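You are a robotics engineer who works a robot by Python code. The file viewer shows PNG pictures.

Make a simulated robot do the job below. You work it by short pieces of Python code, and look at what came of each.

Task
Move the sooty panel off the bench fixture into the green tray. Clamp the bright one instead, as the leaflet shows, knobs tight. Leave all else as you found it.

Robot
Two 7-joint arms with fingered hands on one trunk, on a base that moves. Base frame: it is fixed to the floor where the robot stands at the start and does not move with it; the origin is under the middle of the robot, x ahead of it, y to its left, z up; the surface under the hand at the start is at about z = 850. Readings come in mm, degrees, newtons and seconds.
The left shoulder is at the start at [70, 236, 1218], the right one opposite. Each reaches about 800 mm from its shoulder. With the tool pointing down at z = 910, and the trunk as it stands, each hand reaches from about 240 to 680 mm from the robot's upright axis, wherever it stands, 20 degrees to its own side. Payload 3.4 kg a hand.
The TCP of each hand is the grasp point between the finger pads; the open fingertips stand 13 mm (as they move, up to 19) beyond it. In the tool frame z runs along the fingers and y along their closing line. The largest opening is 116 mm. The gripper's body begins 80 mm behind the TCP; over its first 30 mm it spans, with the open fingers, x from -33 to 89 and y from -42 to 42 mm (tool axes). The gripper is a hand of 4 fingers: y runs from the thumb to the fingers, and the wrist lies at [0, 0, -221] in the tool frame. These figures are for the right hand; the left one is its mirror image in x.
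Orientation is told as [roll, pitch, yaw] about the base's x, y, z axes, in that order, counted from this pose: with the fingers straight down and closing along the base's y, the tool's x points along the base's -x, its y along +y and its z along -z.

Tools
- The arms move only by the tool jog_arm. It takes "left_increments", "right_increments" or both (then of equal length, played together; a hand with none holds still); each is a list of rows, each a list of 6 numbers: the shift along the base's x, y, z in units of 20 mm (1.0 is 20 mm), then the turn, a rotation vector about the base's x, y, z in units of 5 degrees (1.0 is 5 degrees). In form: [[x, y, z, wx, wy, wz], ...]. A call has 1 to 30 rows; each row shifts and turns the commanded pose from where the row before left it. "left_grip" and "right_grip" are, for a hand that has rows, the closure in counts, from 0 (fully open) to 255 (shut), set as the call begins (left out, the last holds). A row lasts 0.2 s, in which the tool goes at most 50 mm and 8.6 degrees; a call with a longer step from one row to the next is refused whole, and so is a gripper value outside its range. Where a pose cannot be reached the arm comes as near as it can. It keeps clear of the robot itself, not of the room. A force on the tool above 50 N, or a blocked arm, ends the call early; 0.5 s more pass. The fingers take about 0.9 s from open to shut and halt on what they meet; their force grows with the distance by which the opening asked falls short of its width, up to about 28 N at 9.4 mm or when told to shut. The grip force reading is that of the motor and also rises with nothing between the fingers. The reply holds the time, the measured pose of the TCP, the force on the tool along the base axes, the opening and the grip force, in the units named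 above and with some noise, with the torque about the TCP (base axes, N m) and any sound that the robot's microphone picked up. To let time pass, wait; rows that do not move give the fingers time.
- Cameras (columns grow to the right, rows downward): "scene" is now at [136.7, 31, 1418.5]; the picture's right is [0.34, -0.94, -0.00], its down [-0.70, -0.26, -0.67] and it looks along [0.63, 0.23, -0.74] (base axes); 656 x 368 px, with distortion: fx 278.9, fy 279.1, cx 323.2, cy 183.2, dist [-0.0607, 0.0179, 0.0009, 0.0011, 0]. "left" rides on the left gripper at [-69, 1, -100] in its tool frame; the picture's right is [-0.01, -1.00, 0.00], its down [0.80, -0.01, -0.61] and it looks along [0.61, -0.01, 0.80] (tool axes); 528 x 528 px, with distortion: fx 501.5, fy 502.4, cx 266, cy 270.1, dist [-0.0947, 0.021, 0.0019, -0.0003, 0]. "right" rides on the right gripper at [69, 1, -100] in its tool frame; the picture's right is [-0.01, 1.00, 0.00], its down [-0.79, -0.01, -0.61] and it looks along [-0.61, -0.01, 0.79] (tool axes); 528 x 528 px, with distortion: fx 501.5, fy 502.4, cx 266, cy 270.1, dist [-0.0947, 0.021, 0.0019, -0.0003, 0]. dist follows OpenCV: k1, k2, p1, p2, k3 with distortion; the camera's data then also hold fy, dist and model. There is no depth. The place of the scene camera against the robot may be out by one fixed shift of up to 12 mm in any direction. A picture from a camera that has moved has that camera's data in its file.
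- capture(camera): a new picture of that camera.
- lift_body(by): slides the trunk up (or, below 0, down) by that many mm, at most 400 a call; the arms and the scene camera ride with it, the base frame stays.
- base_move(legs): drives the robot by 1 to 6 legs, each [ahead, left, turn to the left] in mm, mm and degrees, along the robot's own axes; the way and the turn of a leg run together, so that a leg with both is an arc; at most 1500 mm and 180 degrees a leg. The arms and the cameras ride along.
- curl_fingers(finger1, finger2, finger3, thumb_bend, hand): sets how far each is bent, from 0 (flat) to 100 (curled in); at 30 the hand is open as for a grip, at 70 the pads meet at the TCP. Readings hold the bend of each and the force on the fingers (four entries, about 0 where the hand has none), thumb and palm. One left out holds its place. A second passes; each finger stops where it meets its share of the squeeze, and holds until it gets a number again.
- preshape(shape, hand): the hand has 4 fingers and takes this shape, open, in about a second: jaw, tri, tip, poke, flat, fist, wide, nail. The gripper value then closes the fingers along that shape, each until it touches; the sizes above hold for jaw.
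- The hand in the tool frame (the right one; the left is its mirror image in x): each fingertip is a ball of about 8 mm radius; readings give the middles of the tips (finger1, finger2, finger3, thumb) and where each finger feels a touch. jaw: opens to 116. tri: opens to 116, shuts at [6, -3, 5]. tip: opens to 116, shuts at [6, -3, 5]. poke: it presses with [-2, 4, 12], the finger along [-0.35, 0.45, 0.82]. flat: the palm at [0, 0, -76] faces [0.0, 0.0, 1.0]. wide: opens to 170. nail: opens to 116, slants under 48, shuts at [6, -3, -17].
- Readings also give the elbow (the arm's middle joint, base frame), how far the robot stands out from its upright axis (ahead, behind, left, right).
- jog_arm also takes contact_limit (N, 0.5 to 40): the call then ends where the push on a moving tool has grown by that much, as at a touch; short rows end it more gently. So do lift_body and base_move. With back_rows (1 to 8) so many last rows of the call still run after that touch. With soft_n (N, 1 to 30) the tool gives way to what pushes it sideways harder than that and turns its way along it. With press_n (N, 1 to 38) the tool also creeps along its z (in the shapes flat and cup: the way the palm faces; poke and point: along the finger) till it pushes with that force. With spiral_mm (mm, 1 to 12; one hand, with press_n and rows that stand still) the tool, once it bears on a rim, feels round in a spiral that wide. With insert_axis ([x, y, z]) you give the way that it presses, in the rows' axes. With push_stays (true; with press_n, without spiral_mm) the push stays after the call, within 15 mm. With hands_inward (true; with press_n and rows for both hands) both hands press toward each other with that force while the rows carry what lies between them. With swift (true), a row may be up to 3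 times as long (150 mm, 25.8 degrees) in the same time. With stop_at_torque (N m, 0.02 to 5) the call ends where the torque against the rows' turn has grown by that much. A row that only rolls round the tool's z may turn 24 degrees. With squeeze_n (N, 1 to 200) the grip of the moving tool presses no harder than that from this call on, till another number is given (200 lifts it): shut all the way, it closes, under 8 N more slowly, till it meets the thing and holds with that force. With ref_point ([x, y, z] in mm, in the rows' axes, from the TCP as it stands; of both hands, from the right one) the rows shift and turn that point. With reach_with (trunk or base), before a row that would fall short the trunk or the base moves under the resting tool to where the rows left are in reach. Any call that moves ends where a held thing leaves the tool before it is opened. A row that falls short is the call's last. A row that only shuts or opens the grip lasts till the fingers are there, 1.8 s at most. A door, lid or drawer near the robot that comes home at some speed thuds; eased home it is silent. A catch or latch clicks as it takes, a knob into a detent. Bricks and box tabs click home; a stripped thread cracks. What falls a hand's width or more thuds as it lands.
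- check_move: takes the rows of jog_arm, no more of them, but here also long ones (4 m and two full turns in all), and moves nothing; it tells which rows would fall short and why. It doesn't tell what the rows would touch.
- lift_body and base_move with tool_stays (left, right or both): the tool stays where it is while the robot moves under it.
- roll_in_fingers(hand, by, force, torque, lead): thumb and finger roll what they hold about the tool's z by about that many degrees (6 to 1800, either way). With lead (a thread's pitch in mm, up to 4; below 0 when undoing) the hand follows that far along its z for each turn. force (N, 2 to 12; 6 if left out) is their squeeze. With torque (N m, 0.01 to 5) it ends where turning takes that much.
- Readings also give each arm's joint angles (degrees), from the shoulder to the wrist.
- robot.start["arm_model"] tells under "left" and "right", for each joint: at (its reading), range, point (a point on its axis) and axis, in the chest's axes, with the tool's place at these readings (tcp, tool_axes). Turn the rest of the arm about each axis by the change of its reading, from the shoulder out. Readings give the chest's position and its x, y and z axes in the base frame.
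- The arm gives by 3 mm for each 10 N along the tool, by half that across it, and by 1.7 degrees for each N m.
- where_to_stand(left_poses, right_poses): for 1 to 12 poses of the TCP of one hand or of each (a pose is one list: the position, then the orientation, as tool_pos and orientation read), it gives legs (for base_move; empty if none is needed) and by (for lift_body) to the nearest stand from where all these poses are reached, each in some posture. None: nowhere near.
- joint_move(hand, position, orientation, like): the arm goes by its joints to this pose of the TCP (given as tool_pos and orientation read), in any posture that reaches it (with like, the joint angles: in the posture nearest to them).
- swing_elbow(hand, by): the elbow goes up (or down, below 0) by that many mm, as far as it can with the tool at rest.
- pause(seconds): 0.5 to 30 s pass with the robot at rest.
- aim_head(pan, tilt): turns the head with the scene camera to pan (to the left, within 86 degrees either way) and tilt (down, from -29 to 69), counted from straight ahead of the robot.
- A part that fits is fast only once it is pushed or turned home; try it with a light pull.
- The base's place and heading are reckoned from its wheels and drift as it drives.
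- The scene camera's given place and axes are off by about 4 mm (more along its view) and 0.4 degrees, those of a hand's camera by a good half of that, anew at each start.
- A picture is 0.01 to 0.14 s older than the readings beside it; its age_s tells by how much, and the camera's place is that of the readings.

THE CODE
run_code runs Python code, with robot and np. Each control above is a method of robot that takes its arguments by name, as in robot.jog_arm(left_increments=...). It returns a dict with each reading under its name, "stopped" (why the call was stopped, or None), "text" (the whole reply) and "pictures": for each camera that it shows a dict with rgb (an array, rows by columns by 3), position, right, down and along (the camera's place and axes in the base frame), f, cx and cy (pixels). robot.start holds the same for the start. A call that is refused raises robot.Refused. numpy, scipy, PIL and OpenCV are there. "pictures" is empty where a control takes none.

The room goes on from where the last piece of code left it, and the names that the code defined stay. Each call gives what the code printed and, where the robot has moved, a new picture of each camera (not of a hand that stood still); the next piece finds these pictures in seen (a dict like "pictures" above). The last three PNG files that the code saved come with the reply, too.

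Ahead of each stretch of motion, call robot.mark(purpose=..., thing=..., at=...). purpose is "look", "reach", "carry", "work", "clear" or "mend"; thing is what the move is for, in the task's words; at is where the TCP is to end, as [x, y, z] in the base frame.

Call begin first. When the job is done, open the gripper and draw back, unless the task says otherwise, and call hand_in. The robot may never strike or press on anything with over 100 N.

Request:
begin()

```text
The code runs in /workdir/runs/start0.
t: 0.0
left_tool_pos: [475.9, 334.8, 1087.2]
left_orientation: [0.0, 0.0, -0.1]
left_contact_force: [-0.3, -0.7, 0.2]
left_ft_torque: [-0.01, 0.01, -0.01]
left_width: 115.8
left_grasp_force: 0.0
left_shape: jaw
left_bend: [30.0, 30.0, 30.0, 30.0]
left_finger forces: [0.0, 0.1, 0.0, 0.0, 0.0, 0.0]
left_fingertips: [[-19.5, 66.2, 5.1], [18.9, 66.3, 4.6], [19.0, -66.2, 4.6], [-19.2, -66.0, 5.1]]
left_joint angles: [71.6, 59.8, -50.0, 97.4, -96.8, 114.6, -57.1]
left_elbow: [222.0, 463.1, 1187.2]
right_tool_pos: [506.5, -147.9, 1108.5]
right_orientation: [0.0, 0.1, 0.1]
right_contact_force: [0.5, 0.3, 0.8]
right_ft_torque: [-0.01, -0.01, -0.02]
right_width: 115.9
right_grasp_force: 0.1
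right_shape: jaw
right_bend: [30.0, 30.0, 30.0, 30.0]
right_finger forces: [0.0, 0.0, 0.1, 0.0, 0.0, 0.1]
right_fingertips: [[18.7, 65.5, 5.2], [-19.2, 66.2, 5.3], [-19.1, -66.9, 5.0], [19.2, -66.2, 5.5]]
right_joint angles: [94.2, 34.3, -75.8, 87.8, -87.2, 106.6, 144.3]
right_elbow: [311.5, -365.5, 1241.8]
trunk travel left (down, up): [-725.0, 215.0]
robot x, y, heading: [1.8, 2.2, -0.1]
stands out: [572.0, 263.0, 536.0, 438.0]
chest position: [3.5, 1.1, 1217.8]
chest axes: [[1.0, 0.0, -0.003], [0.0, 1.0, -0.0006], [0.003, 0.0006, 1.0]]
head pan, tilt: [20.1, 47.9]
at 0 s; pictures: scene, right, left
```

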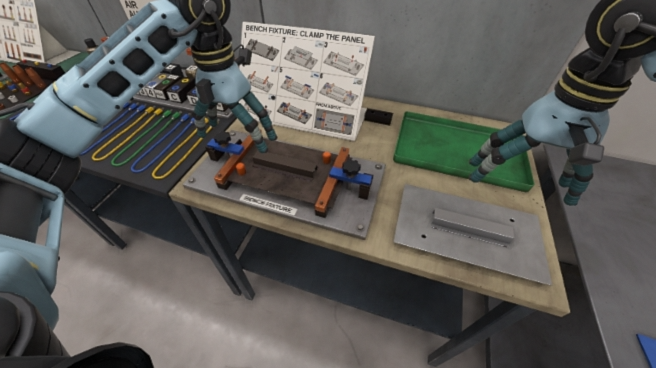

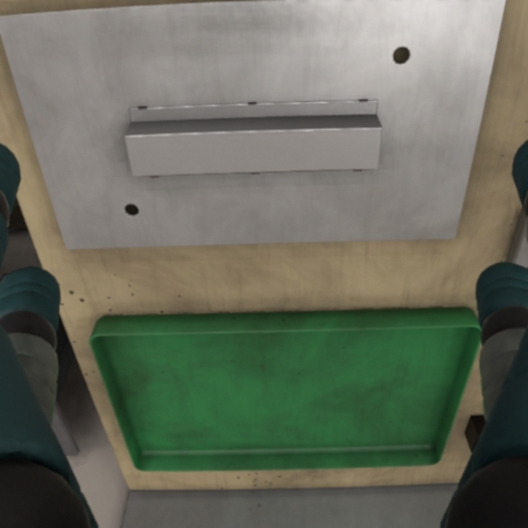

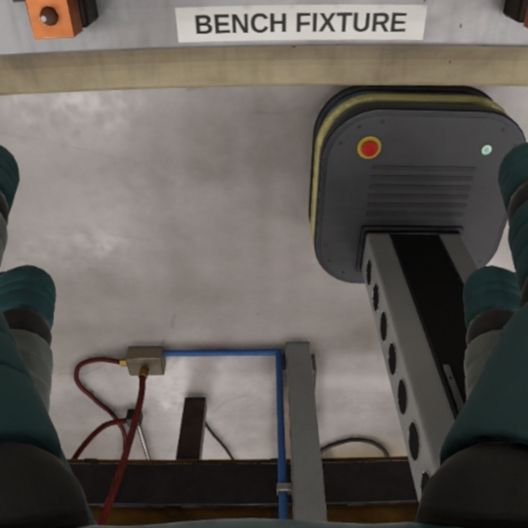

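```python
import cv2, numpy as np
from PIL import Image
print(robot.start.keys())
for k,p in robot.start['pictures'].items():
    print(k,{kk:(vv if kk!='rgb' else vv.shape) for kk,vv in p.items()})
print(robot.start['arm_model'])
def crop(img,x0,y0,x1,y1,s,name):
    c=img[y0:y1,x0:x1]
    c=cv2.resize(c,None,fx=s,fy=s,interpolation=cv2.INTER_CUBIC)
    Image.fromarray(c).save(name)
im=robot.start['pictures']['scene']['rgb']
crop(im,230,10,390,150,7,'a.png')
crop(im,170,115,400,250,5,'b.png')
```

```text
dict_keys(['stopped', 'text', 't', 'left_tool_pos', 'left_orientation', 'left_contact_force', 'left_ft_torque', 'left_width', 'left_grasp_force', 'left_shape', 'left_bend', 'left_finger forces', 'left_fingertips', 'left_joint angles', 'left_elbow', 'right_tool_pos', 'right_orientation', 'right_contact_force', 'right_ft_torque', 'right_width', 'right_grasp_force', 'right_shape', 'right_bend', 'right_finger forces', 'right_fingertips', 'right_joint angles', 'right_elbow', 'trunk travel left (down, up)', 'robot x, y, heading', 'stands out', 'chest position', 'chest axes', 'head pan, tilt', 'pictures', 'arm_model'])
scene {'position': array([ 136.7,   31. , 1418.5]), 'right': array([ 3.431e-01, -9.393e-01, -4.000e-04]), 'down': array([-0.699 , -0.255 , -0.6681]), 'along': array([ 0.6274,  0.2295, -0.7441]), 'f': 278.9, 'cx': 323.2, 'cy': 183.2, 'fy': 279.1, 'dist': array([-0.0607,  0.0179,  0.0009,  0.0011,  0.    ]), 'model': 'radial', 'age_s': 0.11, 'rgb': (368, 656, 3)}
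right {'position': array([ 436.8, -147. , 1208.4]), 'right': array([ 8.3e-03,  1.0e+00, -8.0e-04]), 'down': array([ 0.7952, -0.0061,  0.6064]), 'along': array([ 0.6063, -0.0056, -0.7952]), 'f': 501.5, 'cx': 266.0, 'cy': 270.1, 'fy': 502.4, 'dist': array([-0.0947,  0.021 ,  0.0019, -0.0003,  0.    ]), 'model': 'radial', 'age_s': 0.111, 'rgb': (528, 528, 3)}
left {'position': array([ 544.5,  335.2, 1187.7]), 'right': array([ 0.0106, -1.    ,  0.    ]), 'down': array([-0.7944, -0.0084,  0.6075]), 'along': array([-0.6074, -0.0064, -0.7944]), 'f': 501.5, 'cx': 266.0, 'cy': 270.1, 'fy': 502.4, 'dist': array([-0.0947,  0.021 ,  0.0019, -0.0003,  0.    ]), 'model': 'radial', 'age_s': 0.117, 'rgb': (528, 528, 3)}
{'left': {'at': [71.59, 59.8, -49.98, 97.38, -96.78, 114.63, -57.14], 'range': [[-66.0, 170.0], [-23.0, 147.0], [-147.0, 147.0], [2.0, 144.0], [-164.0, 164.0], [-115.0, 115.0], [-172.0, 172.0]], 'point': [[66.3, 168.4, 0.4], [66.3, 235.3, 0.4], [105.5, 306.2, -12.4], [220.8, 460.7, -30.9], [311.4, 435.9, 6.9], [468.6, 334.1, 93.7], [468.8, 334.1, 38.7]], 'axis': [[0.0, -1.0, -0.0006], [0.313, -0.0006, 0.9498], [-0.4778, -0.8644, 0.1569], [0.2882, -0.3229, -0.9015], [-0.7616, 0.4933, -0.4202], [0.5424, 0.8401, 0.0033], [-0.0049, -0.0008, 1.0]], 'slides': [False, False, False, False, False, False, False], 'tcp': [469.7, 334.3, -127.8], 'tool_axes': [[-1.0, -0.0002, -0.0049], [-0.0002, 1.0, 0.0008], [0.0049, 0.0008, -1.0]]}, 'right': {'at': [94.16, 34.26, -75.76, 87.76, -87.15, 106.62, 144.35], 'range': [[-66.0, 170.0], [-23.0, 147.0], [-147.0, 147.0], [2.0, 144.0], [-164.0, 164.0], [-115.0, 115.0], [-172.0, 172.0]], 'point': [[66.3, -170.0, 0.2], [66.3, -236.9, 0.1], [133.9, -283.1, 5.2], [306.8, -367.9, 25.4], [383.9, -309.4, 54.9], [499.0, -148.7, 114.6], [499.2, -148.7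, 59.6]], 'axis': [[0.0, -1.0, -0.0006], [0.0756, 0.0006, -0.9971], [0.8241, -0.563, 0.0622], [-0.2114, -0.2038, 0.9559], [0.5574, 0.7783, 0.2892], [-0.8124, 0.5831, -0.0033], [0.0047, 0.0008, -1.0]], 'slides': [False, False, False, False, False, False, False], 'tcp': [500.0, -148.6, -106.8], 'tool_axes': [[-1.0, 0.0003, -0.0047], [0.0003, 1.0, 0.0008], [0.0047, 0.0008, -1.0]]}}
at 0 s; pictures: a.png, b.png
```

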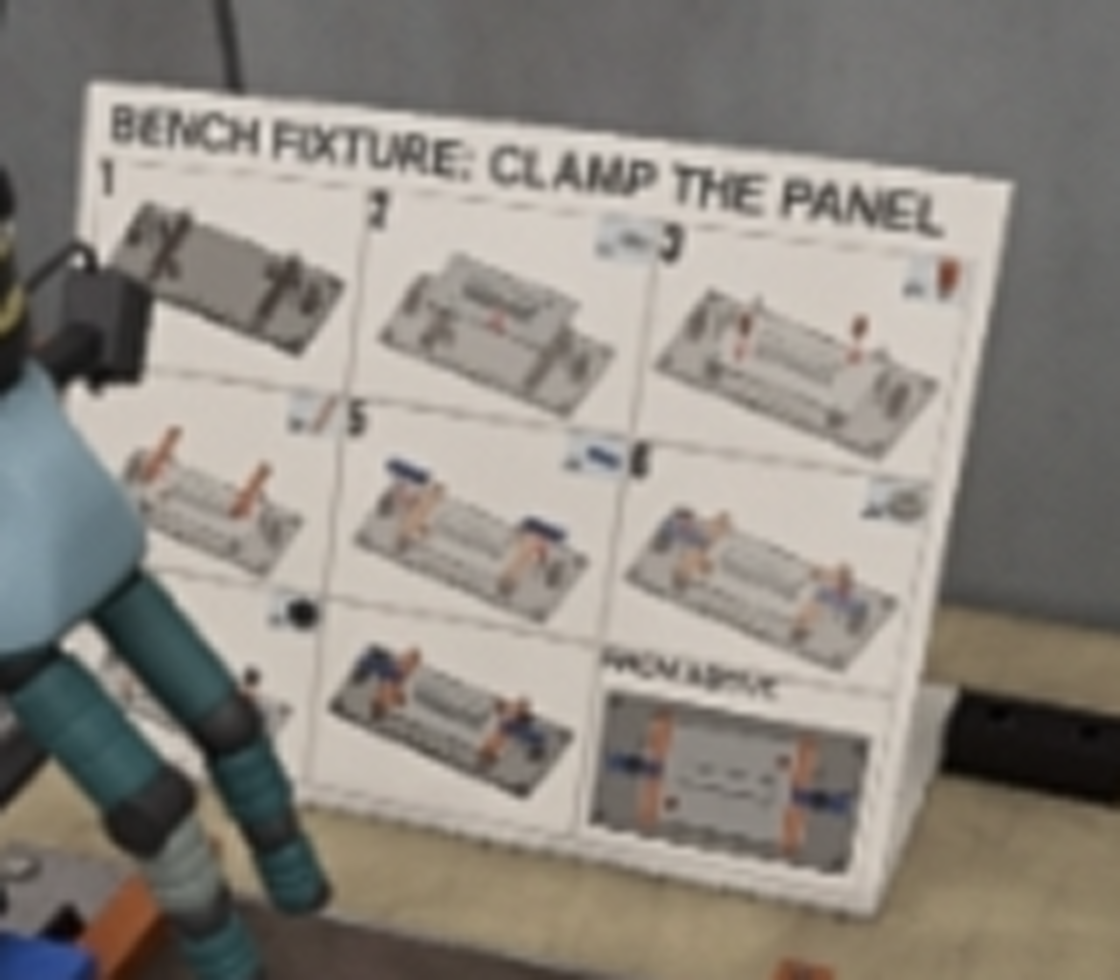

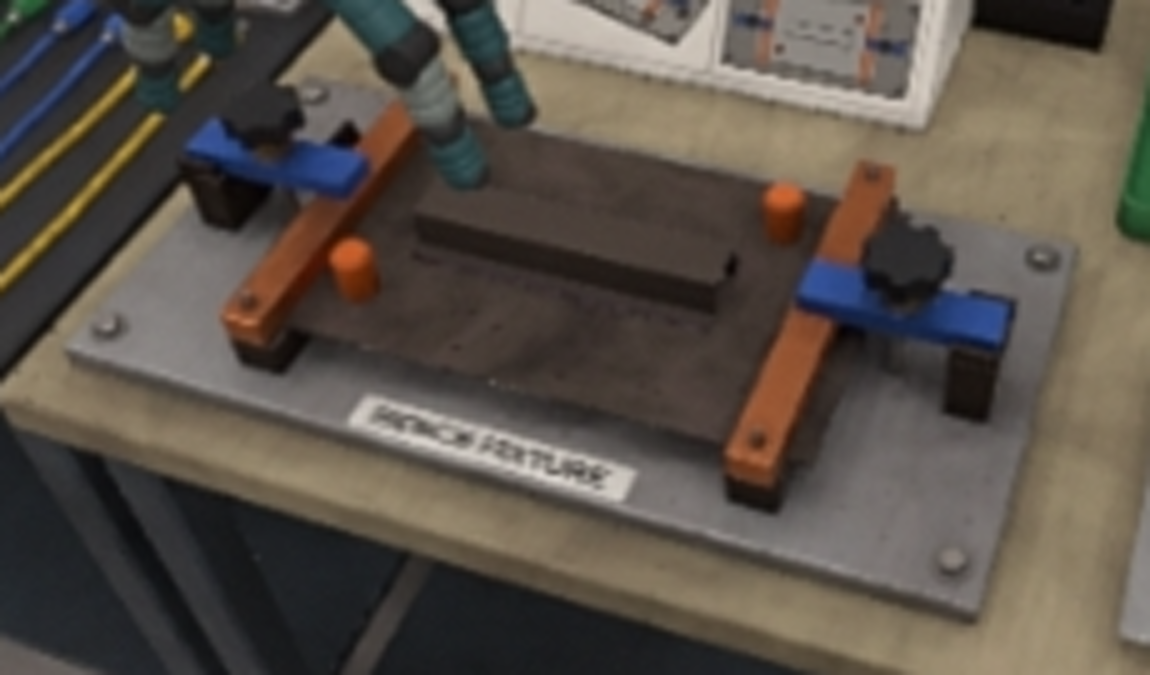

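```python
from scipy.spatial.transform import Rotation as Rot
def K(p): return np.array([[p['f'],0,p['cx']],[0,p.get('fy',p['f']),p['cy']],[0,0,1.]])
def ray(p,u,v):
    n=cv2.undistortPointsIter(np.array([[[u,v]]],float),K(p),np.array(p['dist'],float),None,None,(3,100,1e-9))[0,0]
    d=n[0]*np.array(p['right'])+n[1]*np.array(p['down'])+np.array(p['along'])
    return d/np.linalg.norm(d)
def onz(p,u,v,z):
    d=ray(p,u,v); o=np.array(p['position']); return o+d*(z-o[2])/d[2]
def proj(p,X):
    X=np.atleast_2d(np.array(X,float))-np.array(p['position'])
    c=np.stack([X@np.array(p['right']),X@np.array(p['down']),X@np.array(p['along'])],1)
    return cv2.projectPoints(c,np.zeros(3),np.zeros(3),K(p),np.array(p['dist'],float))[0][:,0]
def tri(obs):
    A=np.zeros((3,3));b=np.zeros(3)
    for p,u,v in obs:
        d=ray(p,u,v);M=np.eye(3)-np.outer(d,d);A+=M;b+=M@np.array(p['position'])
    X=np.linalg.solve(A,b)
    return X,[np.round(np.linalg.norm(np.cross(X-p['position'],ray(p,u,v))),1) for p,u,v in obs]
def cap(cam,n=6):
    ps=[]
    for i in range(n):
        r=robot.capture(camera=cam)
        ps.append(r['pictures'][cam] if 'pictures' in r else r)
    p=dict(ps[-1]); p['rgb']=np.mean([q['rgb'].astype(float) for q in ps],0).round().astype(np.uint8)
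    for k in ['position','right','down','along']: p[k]=np.mean([q[k] for q in ps],0)
    return p
def zoom(p,x0,y0,x1,y1,s,name,grid=10,gam=1.0,pts=None):
    img=p['rgb'] if isinstance(p,dict) else p
    x0=max(0,int(x0));y0=max(0,int(y0));x1=int(x1);y1=int(y1)
    c=img[y0:y1,x0:x1]
    if gam!=1: c=(255*(c/255.)**gam).astype(np.uint8)
    c=cv2.resize(c,None,fx=s,fy=s,interpolation=cv2.INTER_CUBIC).copy()
    if grid:
        for x in range((x0//grid+1)*grid,x1,grid):
            X=int((x-x0+.5)*s); cv2.line(c,(X,0),(X,8),(255,255,0),1)
            if x%(2*grid)==0: cv2.putText(c,str(x),(X-12,20),0,0.4,(255,255,0),1)
        for y in range((y0//grid+1)*grid,y1,grid):
            Y=int((y-y0+.5)*s); cv2.line(c,(0,Y),(8,Y),(255,255,0),1)
            if y%(2*grid)==0: cv2.putText(c,str(y),(10,Y+4),0,0.4,(255,255,0),1)
    if pts is not None:
        for u,v in pts:
            cv2.drawMarker(c,(int((u-x0+.5)*s),int((v-y0+.5)*s)),(0,255,0),cv2.MARKER_CROSS,9,1)
    Image.fromarray(c).save(name)
def ortho(p,x0,x1,y0,y1,z,s,name=None,grid=50,gam=1.0):
    xs=np.arange(x1,x0,-1/s);ys=np.arange(y1,y0,-1/s)
    Y,X=np.meshgrid(ys,xs)
    P=np.stack([X.ravel(),Y.ravel(),np.full(X.size,z)],1)-p['position']
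    a=P@p['along'];x=P@p['right']/a;y=P@p['down']/a
    k1,k2,p1,p2,k3=p['dist'];r2=x*x+y*y;f=1+k1*r2+k2*r2*r2
    u=(x*f+2*p1*x*y+p2*(r2+2*x*x))*p['f']+p['cx'];v=(y*f+p1*(r2+2*y*y)+2*p2*x*y)*p['fy']+p['cy']
    img=p['rgb']
    if gam!=1: img=(255*(img/255.)**gam).astype(np.uint8)
    o=cv2.remap(img,u.reshape(X.shape).astype(np.float32),v.reshape(X.shape).astype(np.float32),cv2.INTER_CUBIC)
    if grid:
        ov=o.copy()
        for gx in np.arange(np.ceil(x0/grid)*grid,x1,grid):
            r=int(round((x1-gx)*s));cv2.line(ov,(0,r),(o.shape[1],r),(255,255,0),1);cv2.putText(o,str(int(gx)),(2,r-2),0,0.4,(255,255,0),1);cv2.putText(ov,str(int(gx)),(2,r-2),0,0.4,(255,255,0),1)
        for gy in np.arange(np.ceil(y0/grid)*grid,y1,grid):
            c=int(round((y1-gy)*s));cv2.line(ov,(c,0),(c,o.shape[0]),(255,255,0),1);cv2.putText(o,str(int(gy)),(c+2,12),0,0.4,(255,255,0),1);cv2.putText(ov,str(int(gy)),(c+2,12),0,0.4,(255,255,0),1)
        o=cv2.addWeighted(o,.7,ov,.3,0)
    if name: Image.fromarray(o).save(name)
    return o
S0=cap('scene',10);R0=cap('right');L0=cap('left')
ortho(S0,300,900,-400,600,850,1.3,'a.png')
zoom(S0,170,115,400,250,6,'b.png',gam=.7)
zoom(S0,230,10,400,150,7,'c.png')
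```

```text
at 0 s; pictures: a.png, b.png, c.png
```

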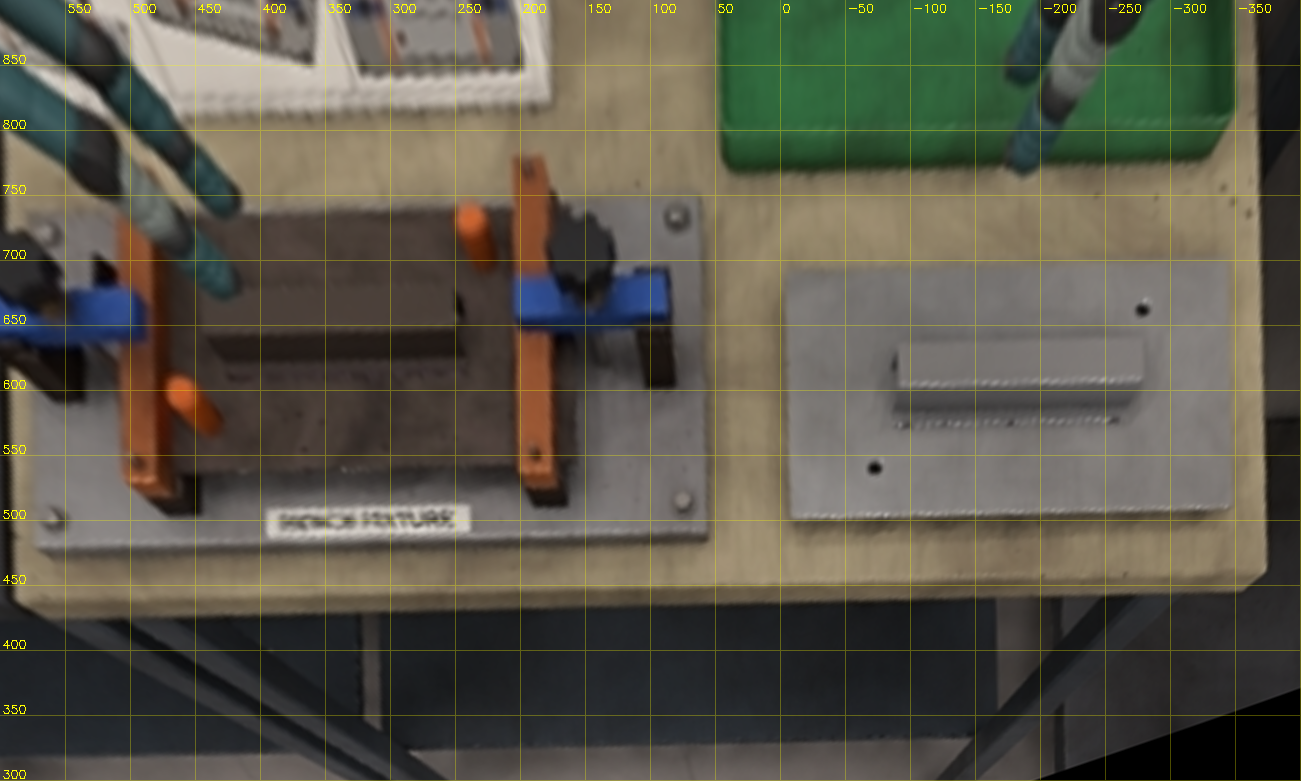

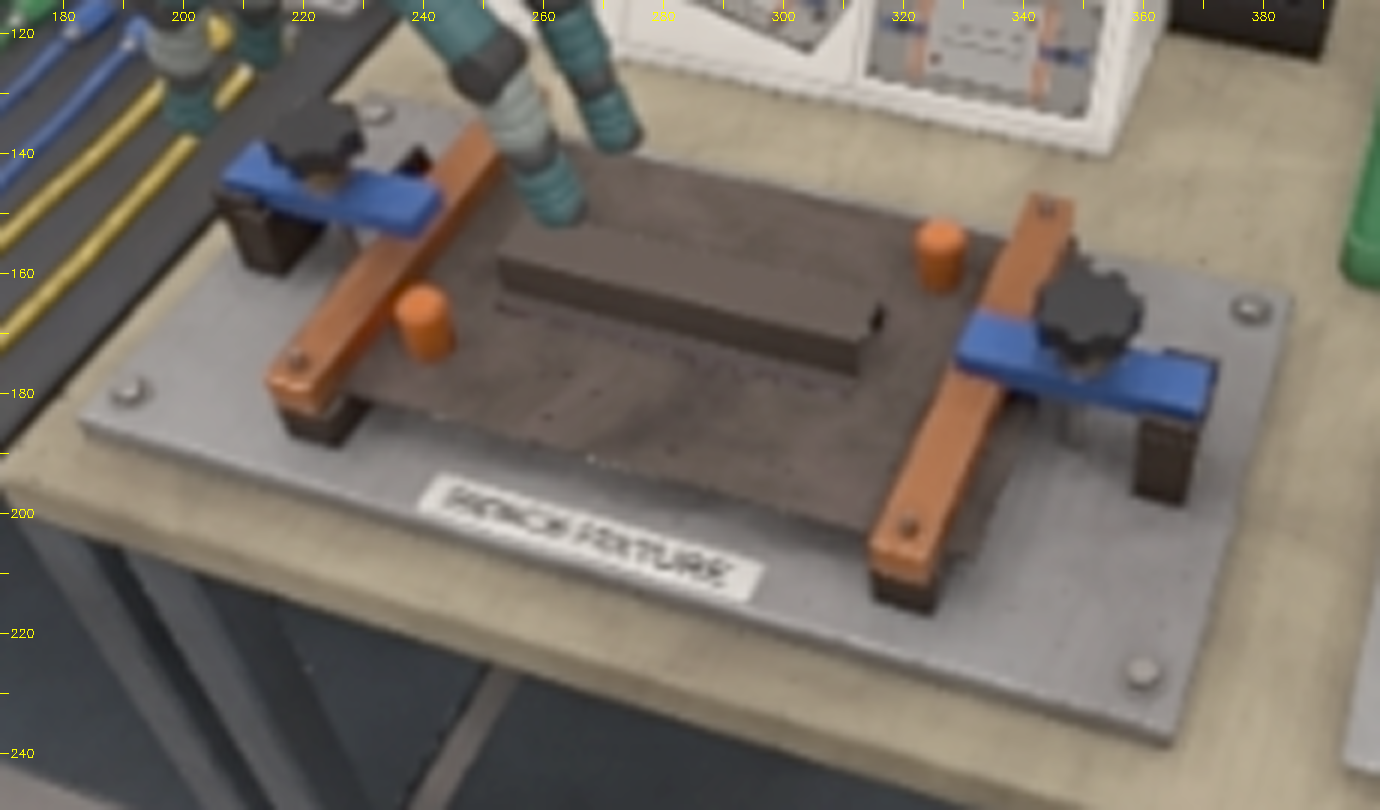

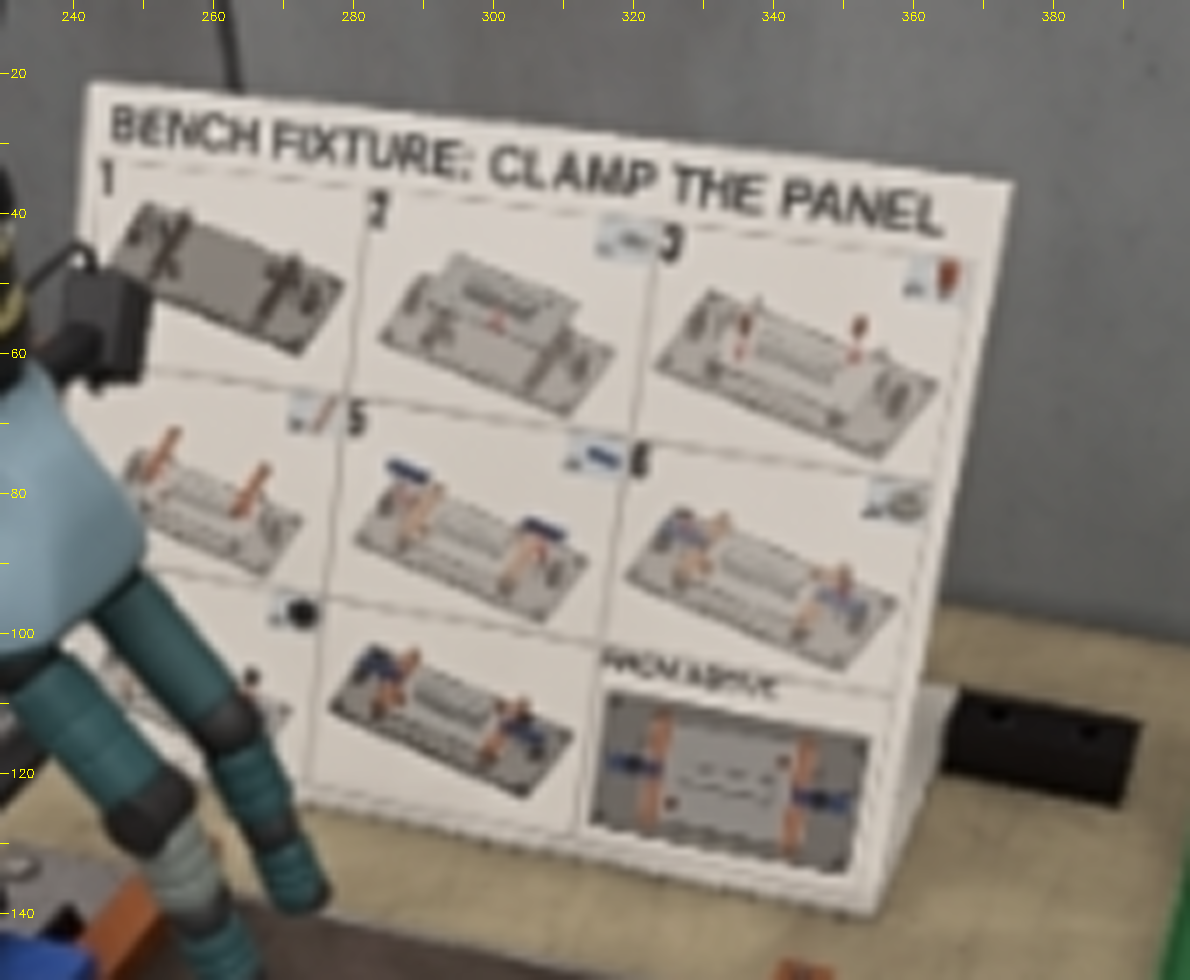

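```python
zoom(S0,150,0,600,330,3,'a.png',grid=20)
ortho(S0,400,1150,-450,650,850,1.2,'b.png')
zoom(R0,0,0,528,528,2,'c.png',grid=20)
for name,a,b in [('hole nl',(423,236),(401,55)),('hole fr',(512,221),(132,209))]:
    print(name,tri([(S0,*a),(R0,*b)]))
```

```text
hole nl (array([514.51888923, -64.82356876, 886.63021861]), [np.float64(0.9), np.float64(0.9)])
hole fr (array([ 611.07450502, -246.11543104,  904.84009545]), [np.float64(4.2), np.float64(4.2)])
at 0 s; pictures: a.png, b.png, c.png
```

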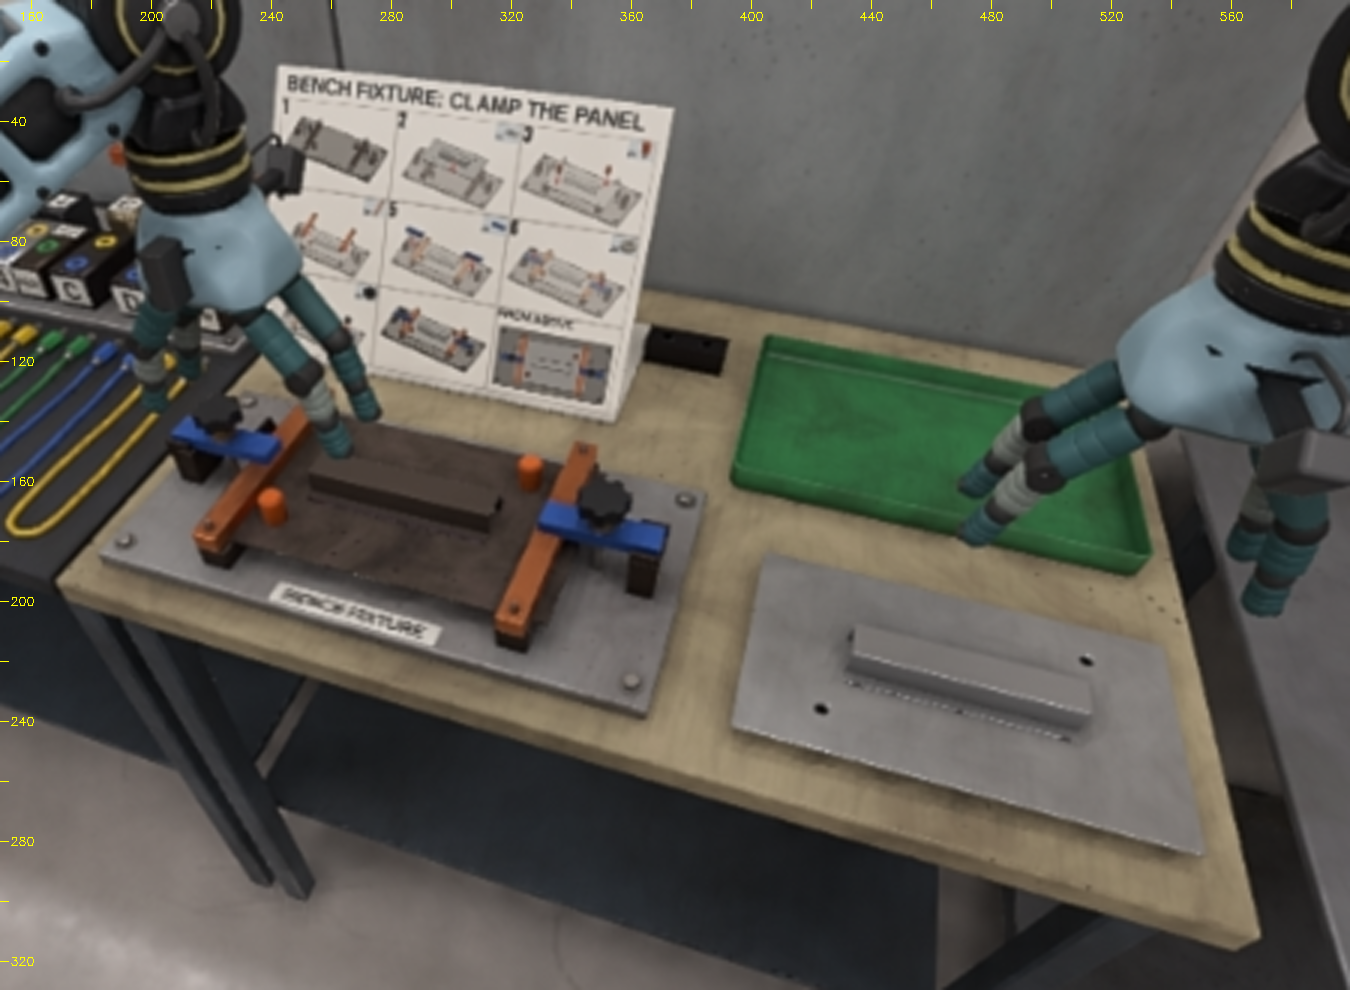

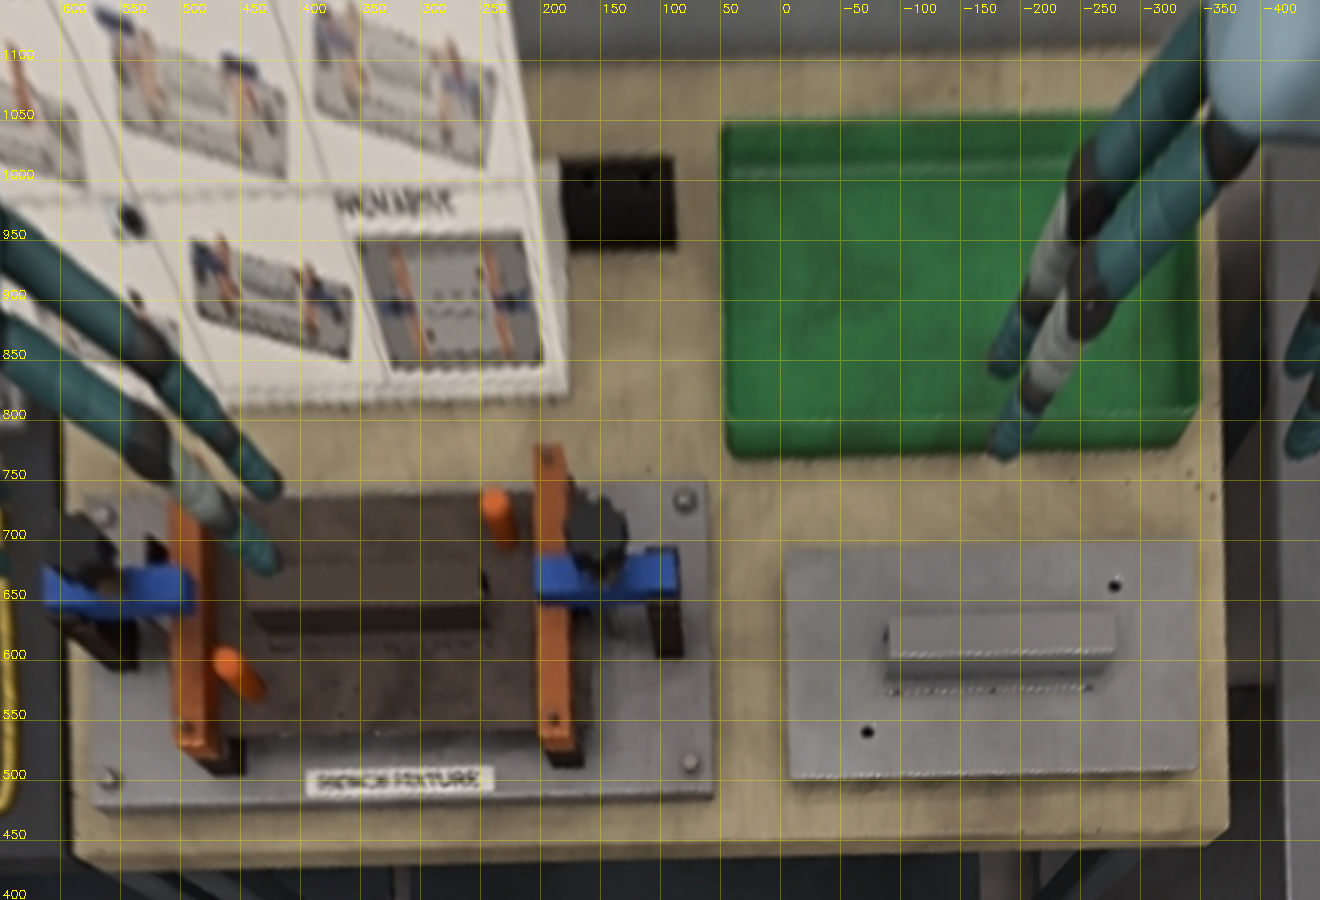

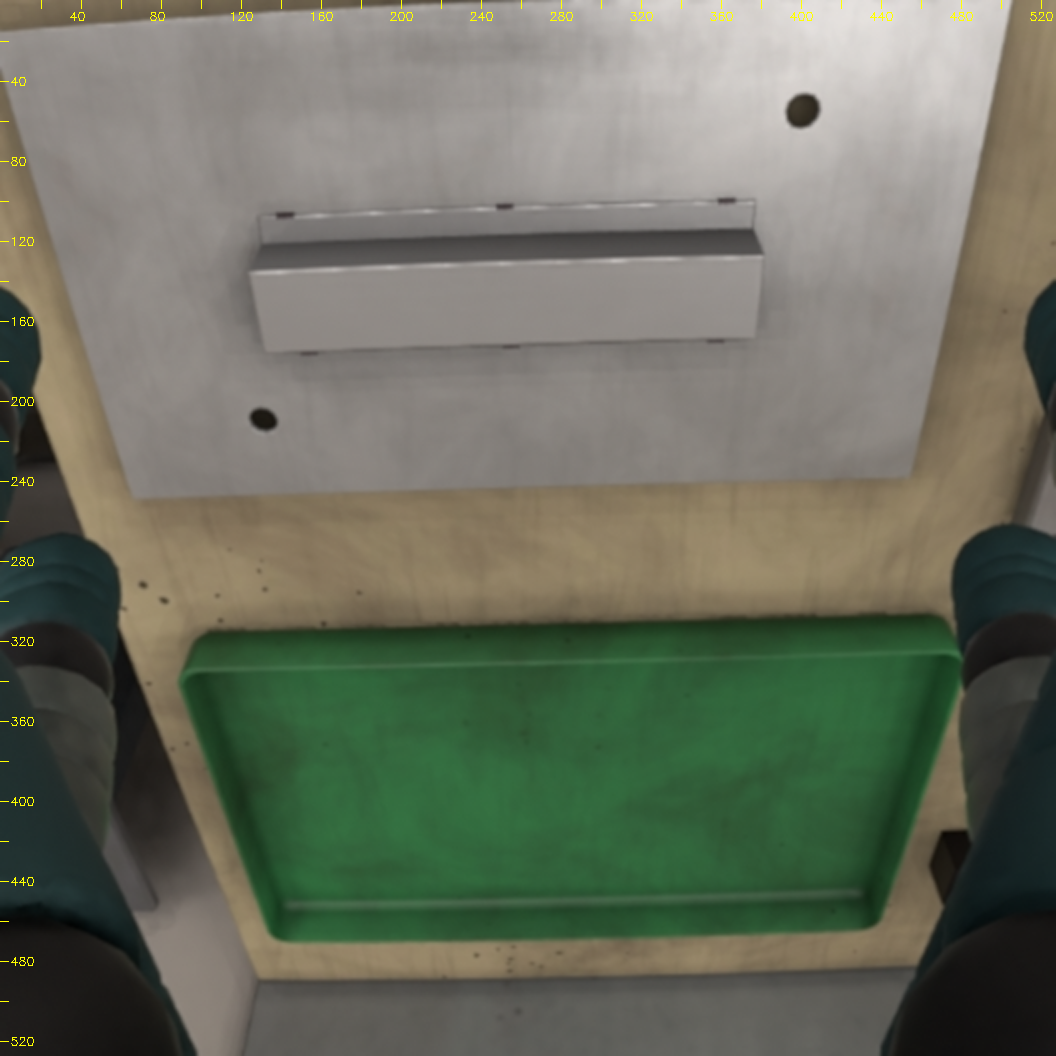

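```python
def Rm(o): return Rot.from_euler('xyz',o,degrees=True).as_matrix()@np.diag([-1,1,-1.])
st=robot.start
pts=[]
for h in ['left','right']:
    for t in st[h+'_fingertips']:
        X=np.array(st[h+'_tool_pos'])+Rm(st[h+'_orientation'])@np.array(t); pts.append(proj(S0,X)[0]); print(h,X.round(),pts[-1].round(1))
zoom(S0,180,90,300,170,8,'a.png',pts=pts)
zoom(S0,450,130,610,230,8,'b.png',pts=pts)
for uv in [(250,298),(236,294),(432,365)]: print('foot',onz(S0,*uv,0).round())
for z in [150,200,250,300]:
    print(z,'shelf',onz(S0,240,266,z).round(),onz(S0,462,323,z).round(),'base',[onz(L0,*uv,z).round() for uv in [(420,86),(310,180),(350,282)]])
zoom(S0,0,150,656,368,2,'c.png',gam=.6,grid=20)
```

```text
left [ 496.  401. 1082.] [213.1 124.1]
left [ 457.  401. 1083.] [201.4 135. ]
left [ 457.  269. 1083.] [261.  150.3]
left [ 495.  269. 1082.] [270.7 137.9]
right [ 488.  -82. 1103.] [468.9 179.5]
right [ 526.  -82. 1103.] [468.6 163.6]
right [ 526. -215. 1103.] [556.2 184.2]
right [ 487. -214. 1103.] [560.4 202.4]
foot [476. 549.   0.]
foot [469. 626.   0.]
foot [ 490. -347.    0.]
150 shelf [559. 617. 150.] [ 654. -413.  150.] base [array([234.,  13., 150.]), array([ 13., 228., 150.]), array([-286.,  103.,  150.])]
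200 shelf [542. 594. 200.] [ 634. -395.  200.] base [array([249.,  28., 200.]), array([ 38., 234., 200.]), array([-246.,  114.,  200.])]
250 shelf [526. 571. 250.] [ 613. -378.  250.] base [array([264.,  44., 250.]), array([ 64., 239., 250.]), array([-206.,  125.,  250.])]
300 shelf [509. 548. 300.] [ 593. -360.  300.] base [array([279.,  59., 300.]), array([ 90., 244., 300.]), array([-166.,  137.,  300.])]
at 0 s; pictures: a.png, b.png, c.png
```

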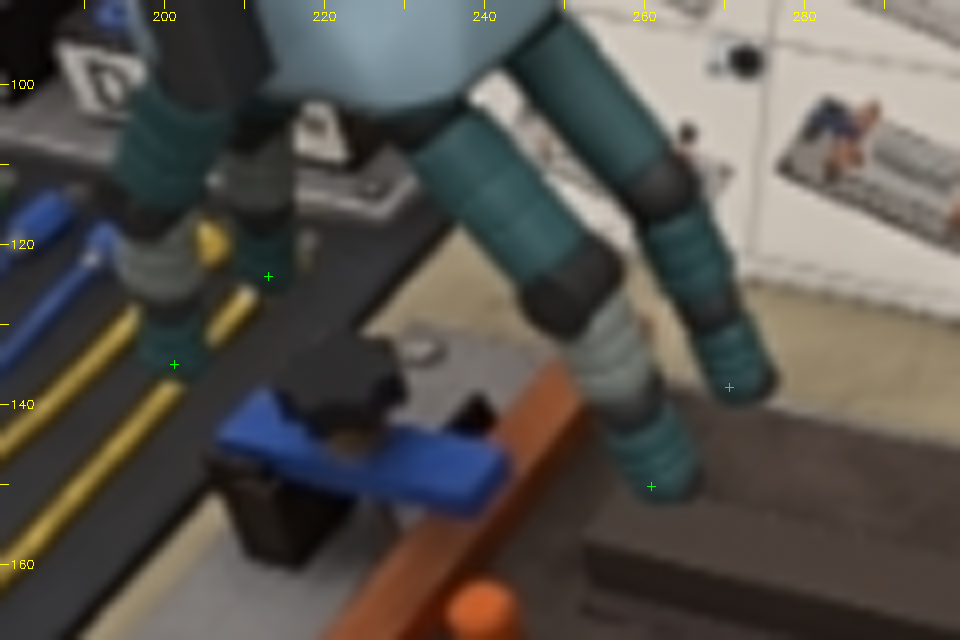

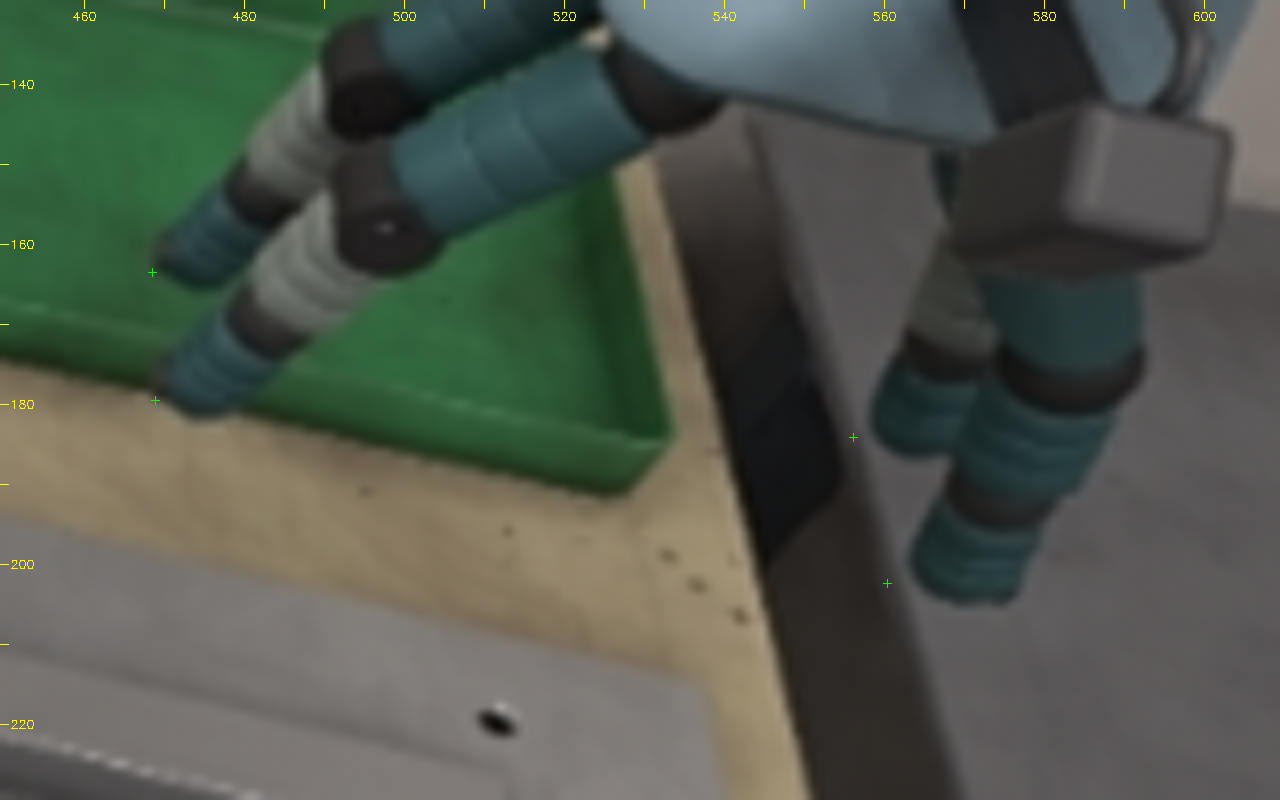

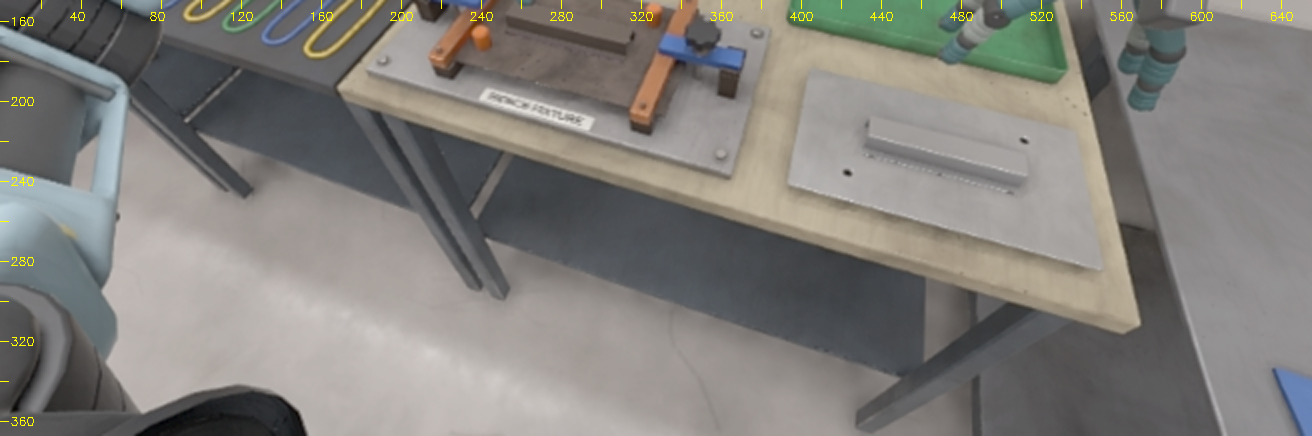

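```python
from scipy.optimize import least_squares
tips=[]
for h in ['left','right']:
    for t in st[h+'_fingertips']:
        tips.append(np.array(st[h+'_tool_pos'])+Rm(st[h+'_orientation'])@np.array(t))
tips=np.array(tips)
uv=np.array([(212.5,121.5),(201,133),(262,147.3),(271.5,135.7),(474.5,177),(474,161),(564.5,181.5),(569.5,199.5)])
def shifted(p,x):
    q=dict(p);q['position']=p['position']+x[:3]
    R=Rot.from_rotvec(np.radians(x[3:6])).as_matrix()
    for k in ['right','down','along']: q[k]=R@p[k]
    return q
f=lambda x:np.r_[(proj(shifted(S0,x),tips)-uv).ravel()/0.8,x[:3]/8,x[3:]/0.3]
s=least_squares(f,np.zeros(6));print(s.x.round(2),s.fun.round(1))
SX=s.x
S0c=shifted(S0,SX)
for name,a,b in [('hole nl',(423.2,235.8),(401,54.7)),('hole fr',(511.6,219.6),(131.5,209.3)),('spot1',(533,199),(71,292)),('spot2',(536.6,202.6),(82,300)),('panel fl',(404,184),(455,238)),('panel fr',(537.5,215.5),(66,249)),('tray near r rim',(533.5,184),(91,340))]:
    print(name,*tri([(S0c,*a),(R0,*b)]))
for z in [150,200,250,300]:
    print(z,'shelf',onz(S0c,241,268,z).round(),onz(S0c,450,337,z).round())
```

```text
[  3.1    4.22 -10.04   0.16   0.04  -0.04] [ 0.5  0.1 -0.1 -0.4 -0.4  0.7  0.  -0.4  0.4 -0.2  0.2 -0.4 -0.2 -0.1
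 -0.4  0.6  0.4  0.5 -1.3  0.5  0.1 -0.1]
hole nl [518.1692531  -60.78635698 874.1655614 ] [np.float64(0.2), np.float64(0.2)]
hole fr [ 629.33205086 -251.81924989  878.05991658] [np.float64(0.2), np.float64(0.2)]
spot1 [ 712.36693898 -313.80112427  878.88782685] [np.float64(5.2), np.float64(5.2)]
spot2 [ 735.51615318 -327.61921266  854.6969048 ] [np.float64(6.5), np.float64(6.5)]
panel fl [660.90285762   4.58179788 872.09313794] [np.float64(0.5), np.float64(0.5)]
panel fr [ 669.50148267 -316.00781515  871.9870715 ] [np.float64(1.0), np.float64(1.0)]
tray near r rim [ 752.75674433 -306.66559674  894.27681969] [np.float64(0.7), np.float64(0.7)]
150 shelf [552. 611. 150.] [ 578. -356.  150.]
200 shelf [535. 588. 200.] [ 561. -341.  200.]
250 shelf [519. 565. 250.] [ 543. -325.  250.]
300 shelf [502. 542. 300.] [ 526. -310.  300.]
at 0 s; pictures: none, as the robot has not moved
```

```python
ortho(S0c,400,1100,-400,620,871,1.3,'a.png')
for n,uv,z in [('knobR',(351,165.5),965),('knobL',(222,137),965),('heelR foot',(363,198),883),('heelL foot',(215,160),883),('pinR',(326.3,153.5),935),('pinL',(240,164.5),935),('stand h1',(372,111.5),900),('stand h2',(385,114),900),('stand foot',(389.5,124.5),871),('leaflet',(354.5,140.5),871),('leaf top r',(374,35.5),1100),('tray fl',(405,111),894),('tray nl',(393,155),894),('tray nr',(533.5,184),894)]:
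    print(n,onz(S0c,*uv,z).round())
for uv in [(91,340),(482,331),(440,463),(137,470)]: print(onz(R0,*uv,894).round())
```

```text
knobR [586. 132. 965.]
knobL [575. 470. 965.]
heelR foot [570.  91. 883.]
heelL foot [562. 510. 883.]
pinR [636. 209. 935.]
pinL [527. 395. 935.]
stand h1 [912. 152. 900.]
stand h2 [912. 110. 900.]
stand foot [903.  89. 871.]
leaflet [787. 173. 871.]
leaf top r [ 997.  191. 1100.]
tray fl [961.  53. 894.]
tray nl [736.  51. 894.]
tray nr [ 752. -307.  894.]
[ 754. -306.  894.]
[746.  42. 894.]
[957.  49. 894.]
[ 967. -302.  894.]
at 0 s; pictures: a.png
```

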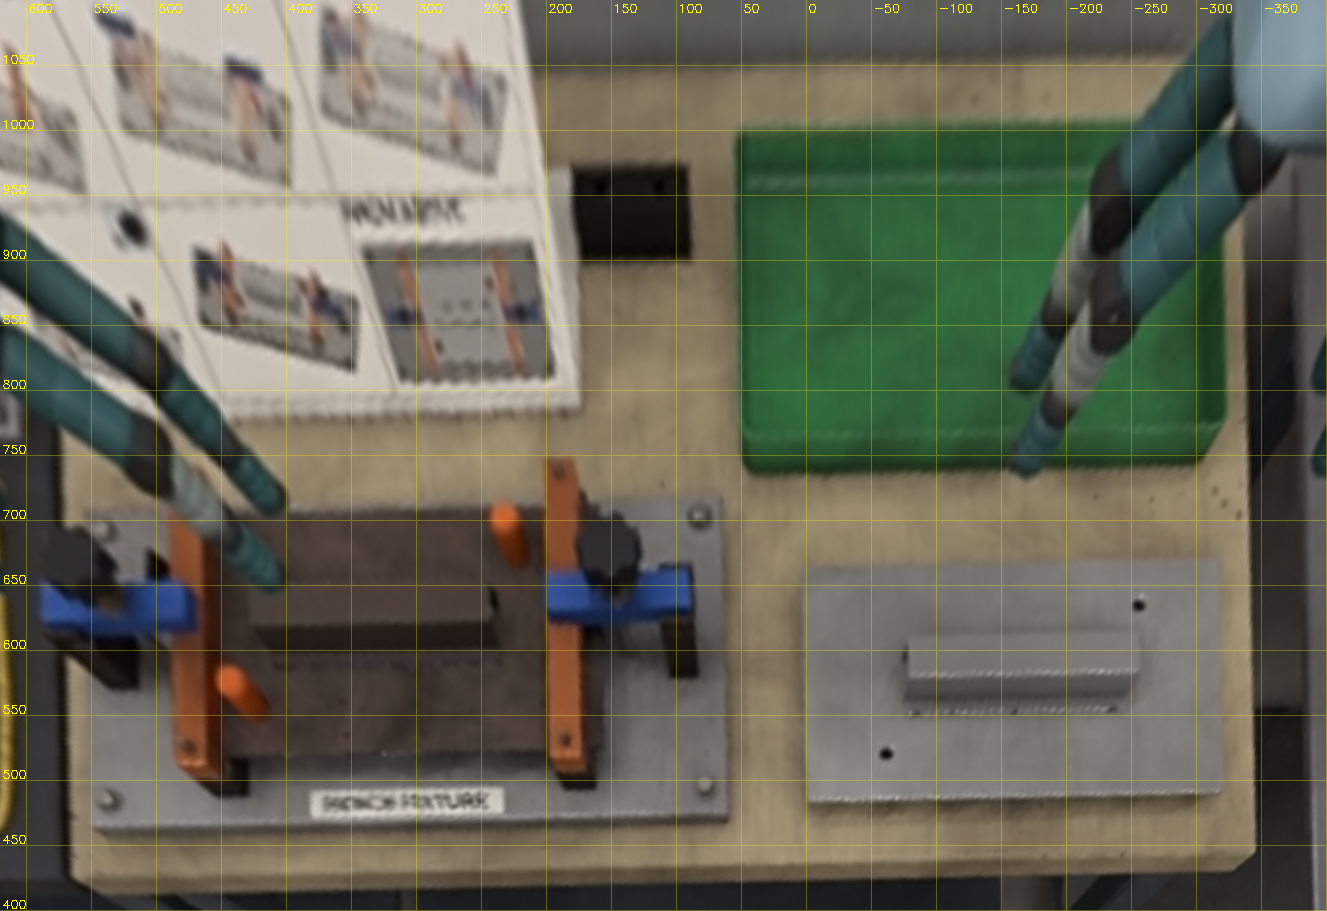

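```python
AM=robot.start['arm_model']
def fk(h,q,chest=np.zeros(3),full=False):
    m=AM[h];R=np.eye(3);t=np.zeros(3);P=[]
    for i in range(7):
        a=np.array(m['axis'][i]);a=a/np.linalg.norm(a);p=np.array(m['point'][i])
        P.append(R@p+t+chest)
        Ri=Rot.from_rotvec(a*np.radians(q[i]-m['at'][i])).as_matrix()
        t=R@(p-Ri@p)+t;R=R@Ri
    X=R@np.array(m['tcp'])+t+chest;RR=R@np.array(m['tool_axes']).T
    return (X,RR,P) if full else (X,RR)
def ik(h,X,Rt,chest,q0=None,w=0.02):
    m=AM[h];q0=np.array(m['at'] if q0 is None else q0,float);lo,hi=np.array(m['range']).T
    def f(q):
        x,R=fk(h,q,chest);return np.r_[x-X,200*Rot.from_matrix(R@Rt.T).as_rotvec(),w*(q-q0)*np.array([1,1,1,1,1,1,.05])]
    s=least_squares(f,np.clip(q0,lo+1,hi-1),bounds=(lo,hi));return s.x.round(0),np.linalg.norm(s.fun[:6]).round(1)
for base in [(215,130),(235,130)]:
    ch=np.array([base[0]+2,base[1],1218.]);print(base)
    for h,n,X,o in [('right','knob',(586,135,960),(0,0,0)),('right','panel+90',(585,305,925),(0,0,90)),('right','panel-90',(585,305,925),(0,0,-90)),('right','tray+90',(855,-129,895),(0,0,90)),('right','tray-90',(855,-129,895),(0,0,-90)),('right','bright',(577,-157,895),(0,0,90)),('right','bright-',(577,-157,895),(0,0,-90)),('left','knob',(575,475,960),(0,0,0)),('left','knob-90',(575,475,960),(0,0,-90)),('left','knob90',(575,475,960),(0,0,90)),('left','front',(445,400,885),(0,0,0)),('right','front',(455,100,885),(0,0,0)),('right','stand',(912,110,930),(0,-30,0))]:
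        print(h,n,*ik(h,np.array(X,float),Rm(o),ch))
print(robot.where_to_stand(right_poses=[[855,-129,895,0,0,90],[585,305,925,0,0,90],[586,135,960,0,0,0],[577,-157,895,0,0,90]],left_poses=[[575,475,960,0,0,0]]))
```

```text
(215, 130)
right knob [ 122.    6. -126.  107.  -63.   54.  172.] 0.1
right panel+90 [  78.  -18.  -92.   66. -101.   87.   85.] 0.0
right panel-90 [ 133.  -23. -143.  105.   46.    7.  172.] 105.0
right tray+90 [ 79.   9. -84.  13. -96.  80.   4.] 0.9
right tray-90 [  81.    4. -147.    2.  -30.   79.  172.] 18.3
right bright [  73.   77.  -92.  126. -104.   77.   51.] 0.0
right bright- [ 115.   69. -147.  100.  -57.   57.  172.] 113.5
left knob [ 56.  88. -64. 126. -95.  85. -52.] 0.0
left knob-90 [  56.   88.  -64.  126.  -95.   85. -142.] 0.0
left knob90 [ 56.  88. -64. 126. -95.  85.  38.] 0.0
left front [  56.   89.  -88.  144. -112.   74.  -32.] 25.2
right front [  25.   22.  -67.  132. -143.  115.  172.] 9.3
right stand [  80.   -5.  -93.   33. -115.   58.  136.] 0.0
(235, 130)
right knob [ 128.    2. -129.  111.  -57.   48.  172.] 0.1
right panel+90 [  78.  -18.  -92.   71. -101.   87.   89.] 0.0
right panel-90 [ 135.  -23. -140.  108.   48.    4.  172.] 103.2
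right tray+90 [ 77.  23. -84.  40. -98.  82.  17.] 0.0
right tray-90 [  80.    4. -147.    2.  -30.   81.  172.] 21.1
right bright [  73.   80.  -94.  130. -106.   77.   52.] 0.0
right bright- [-35. 147. -12. 127. -24.  17. 172.] 47.9
left knob [ 58.  93. -66. 130. -94.  83. -52.] 0.0
left knob-90 [  58.   93.  -66.  130.  -94.   83. -142.] 0.0
left knob90 [ 58.  92. -66. 130. -94.  83.  38.] 0.0
left front [  61.   90.  -95.  144. -111.   73.  -34.] 36.9
right front [  21.   23.  -68.  135. -147.  115.  172.] 13.9
right stand [  80.    2.  -93.   47. -119.   62.  144.] 0.0
{'stopped': None, 'text': 'legs: [[225.0, 150.0, 0.0], [0.0, 0.0, 30.0]]\nby: 0.0', 'legs': [[225.0, 150.0, 0.0], [0.0, 0.0, 30.0]], 'by': 0.0, 'pictures': {}}
at 0 s; pictures: scene
```

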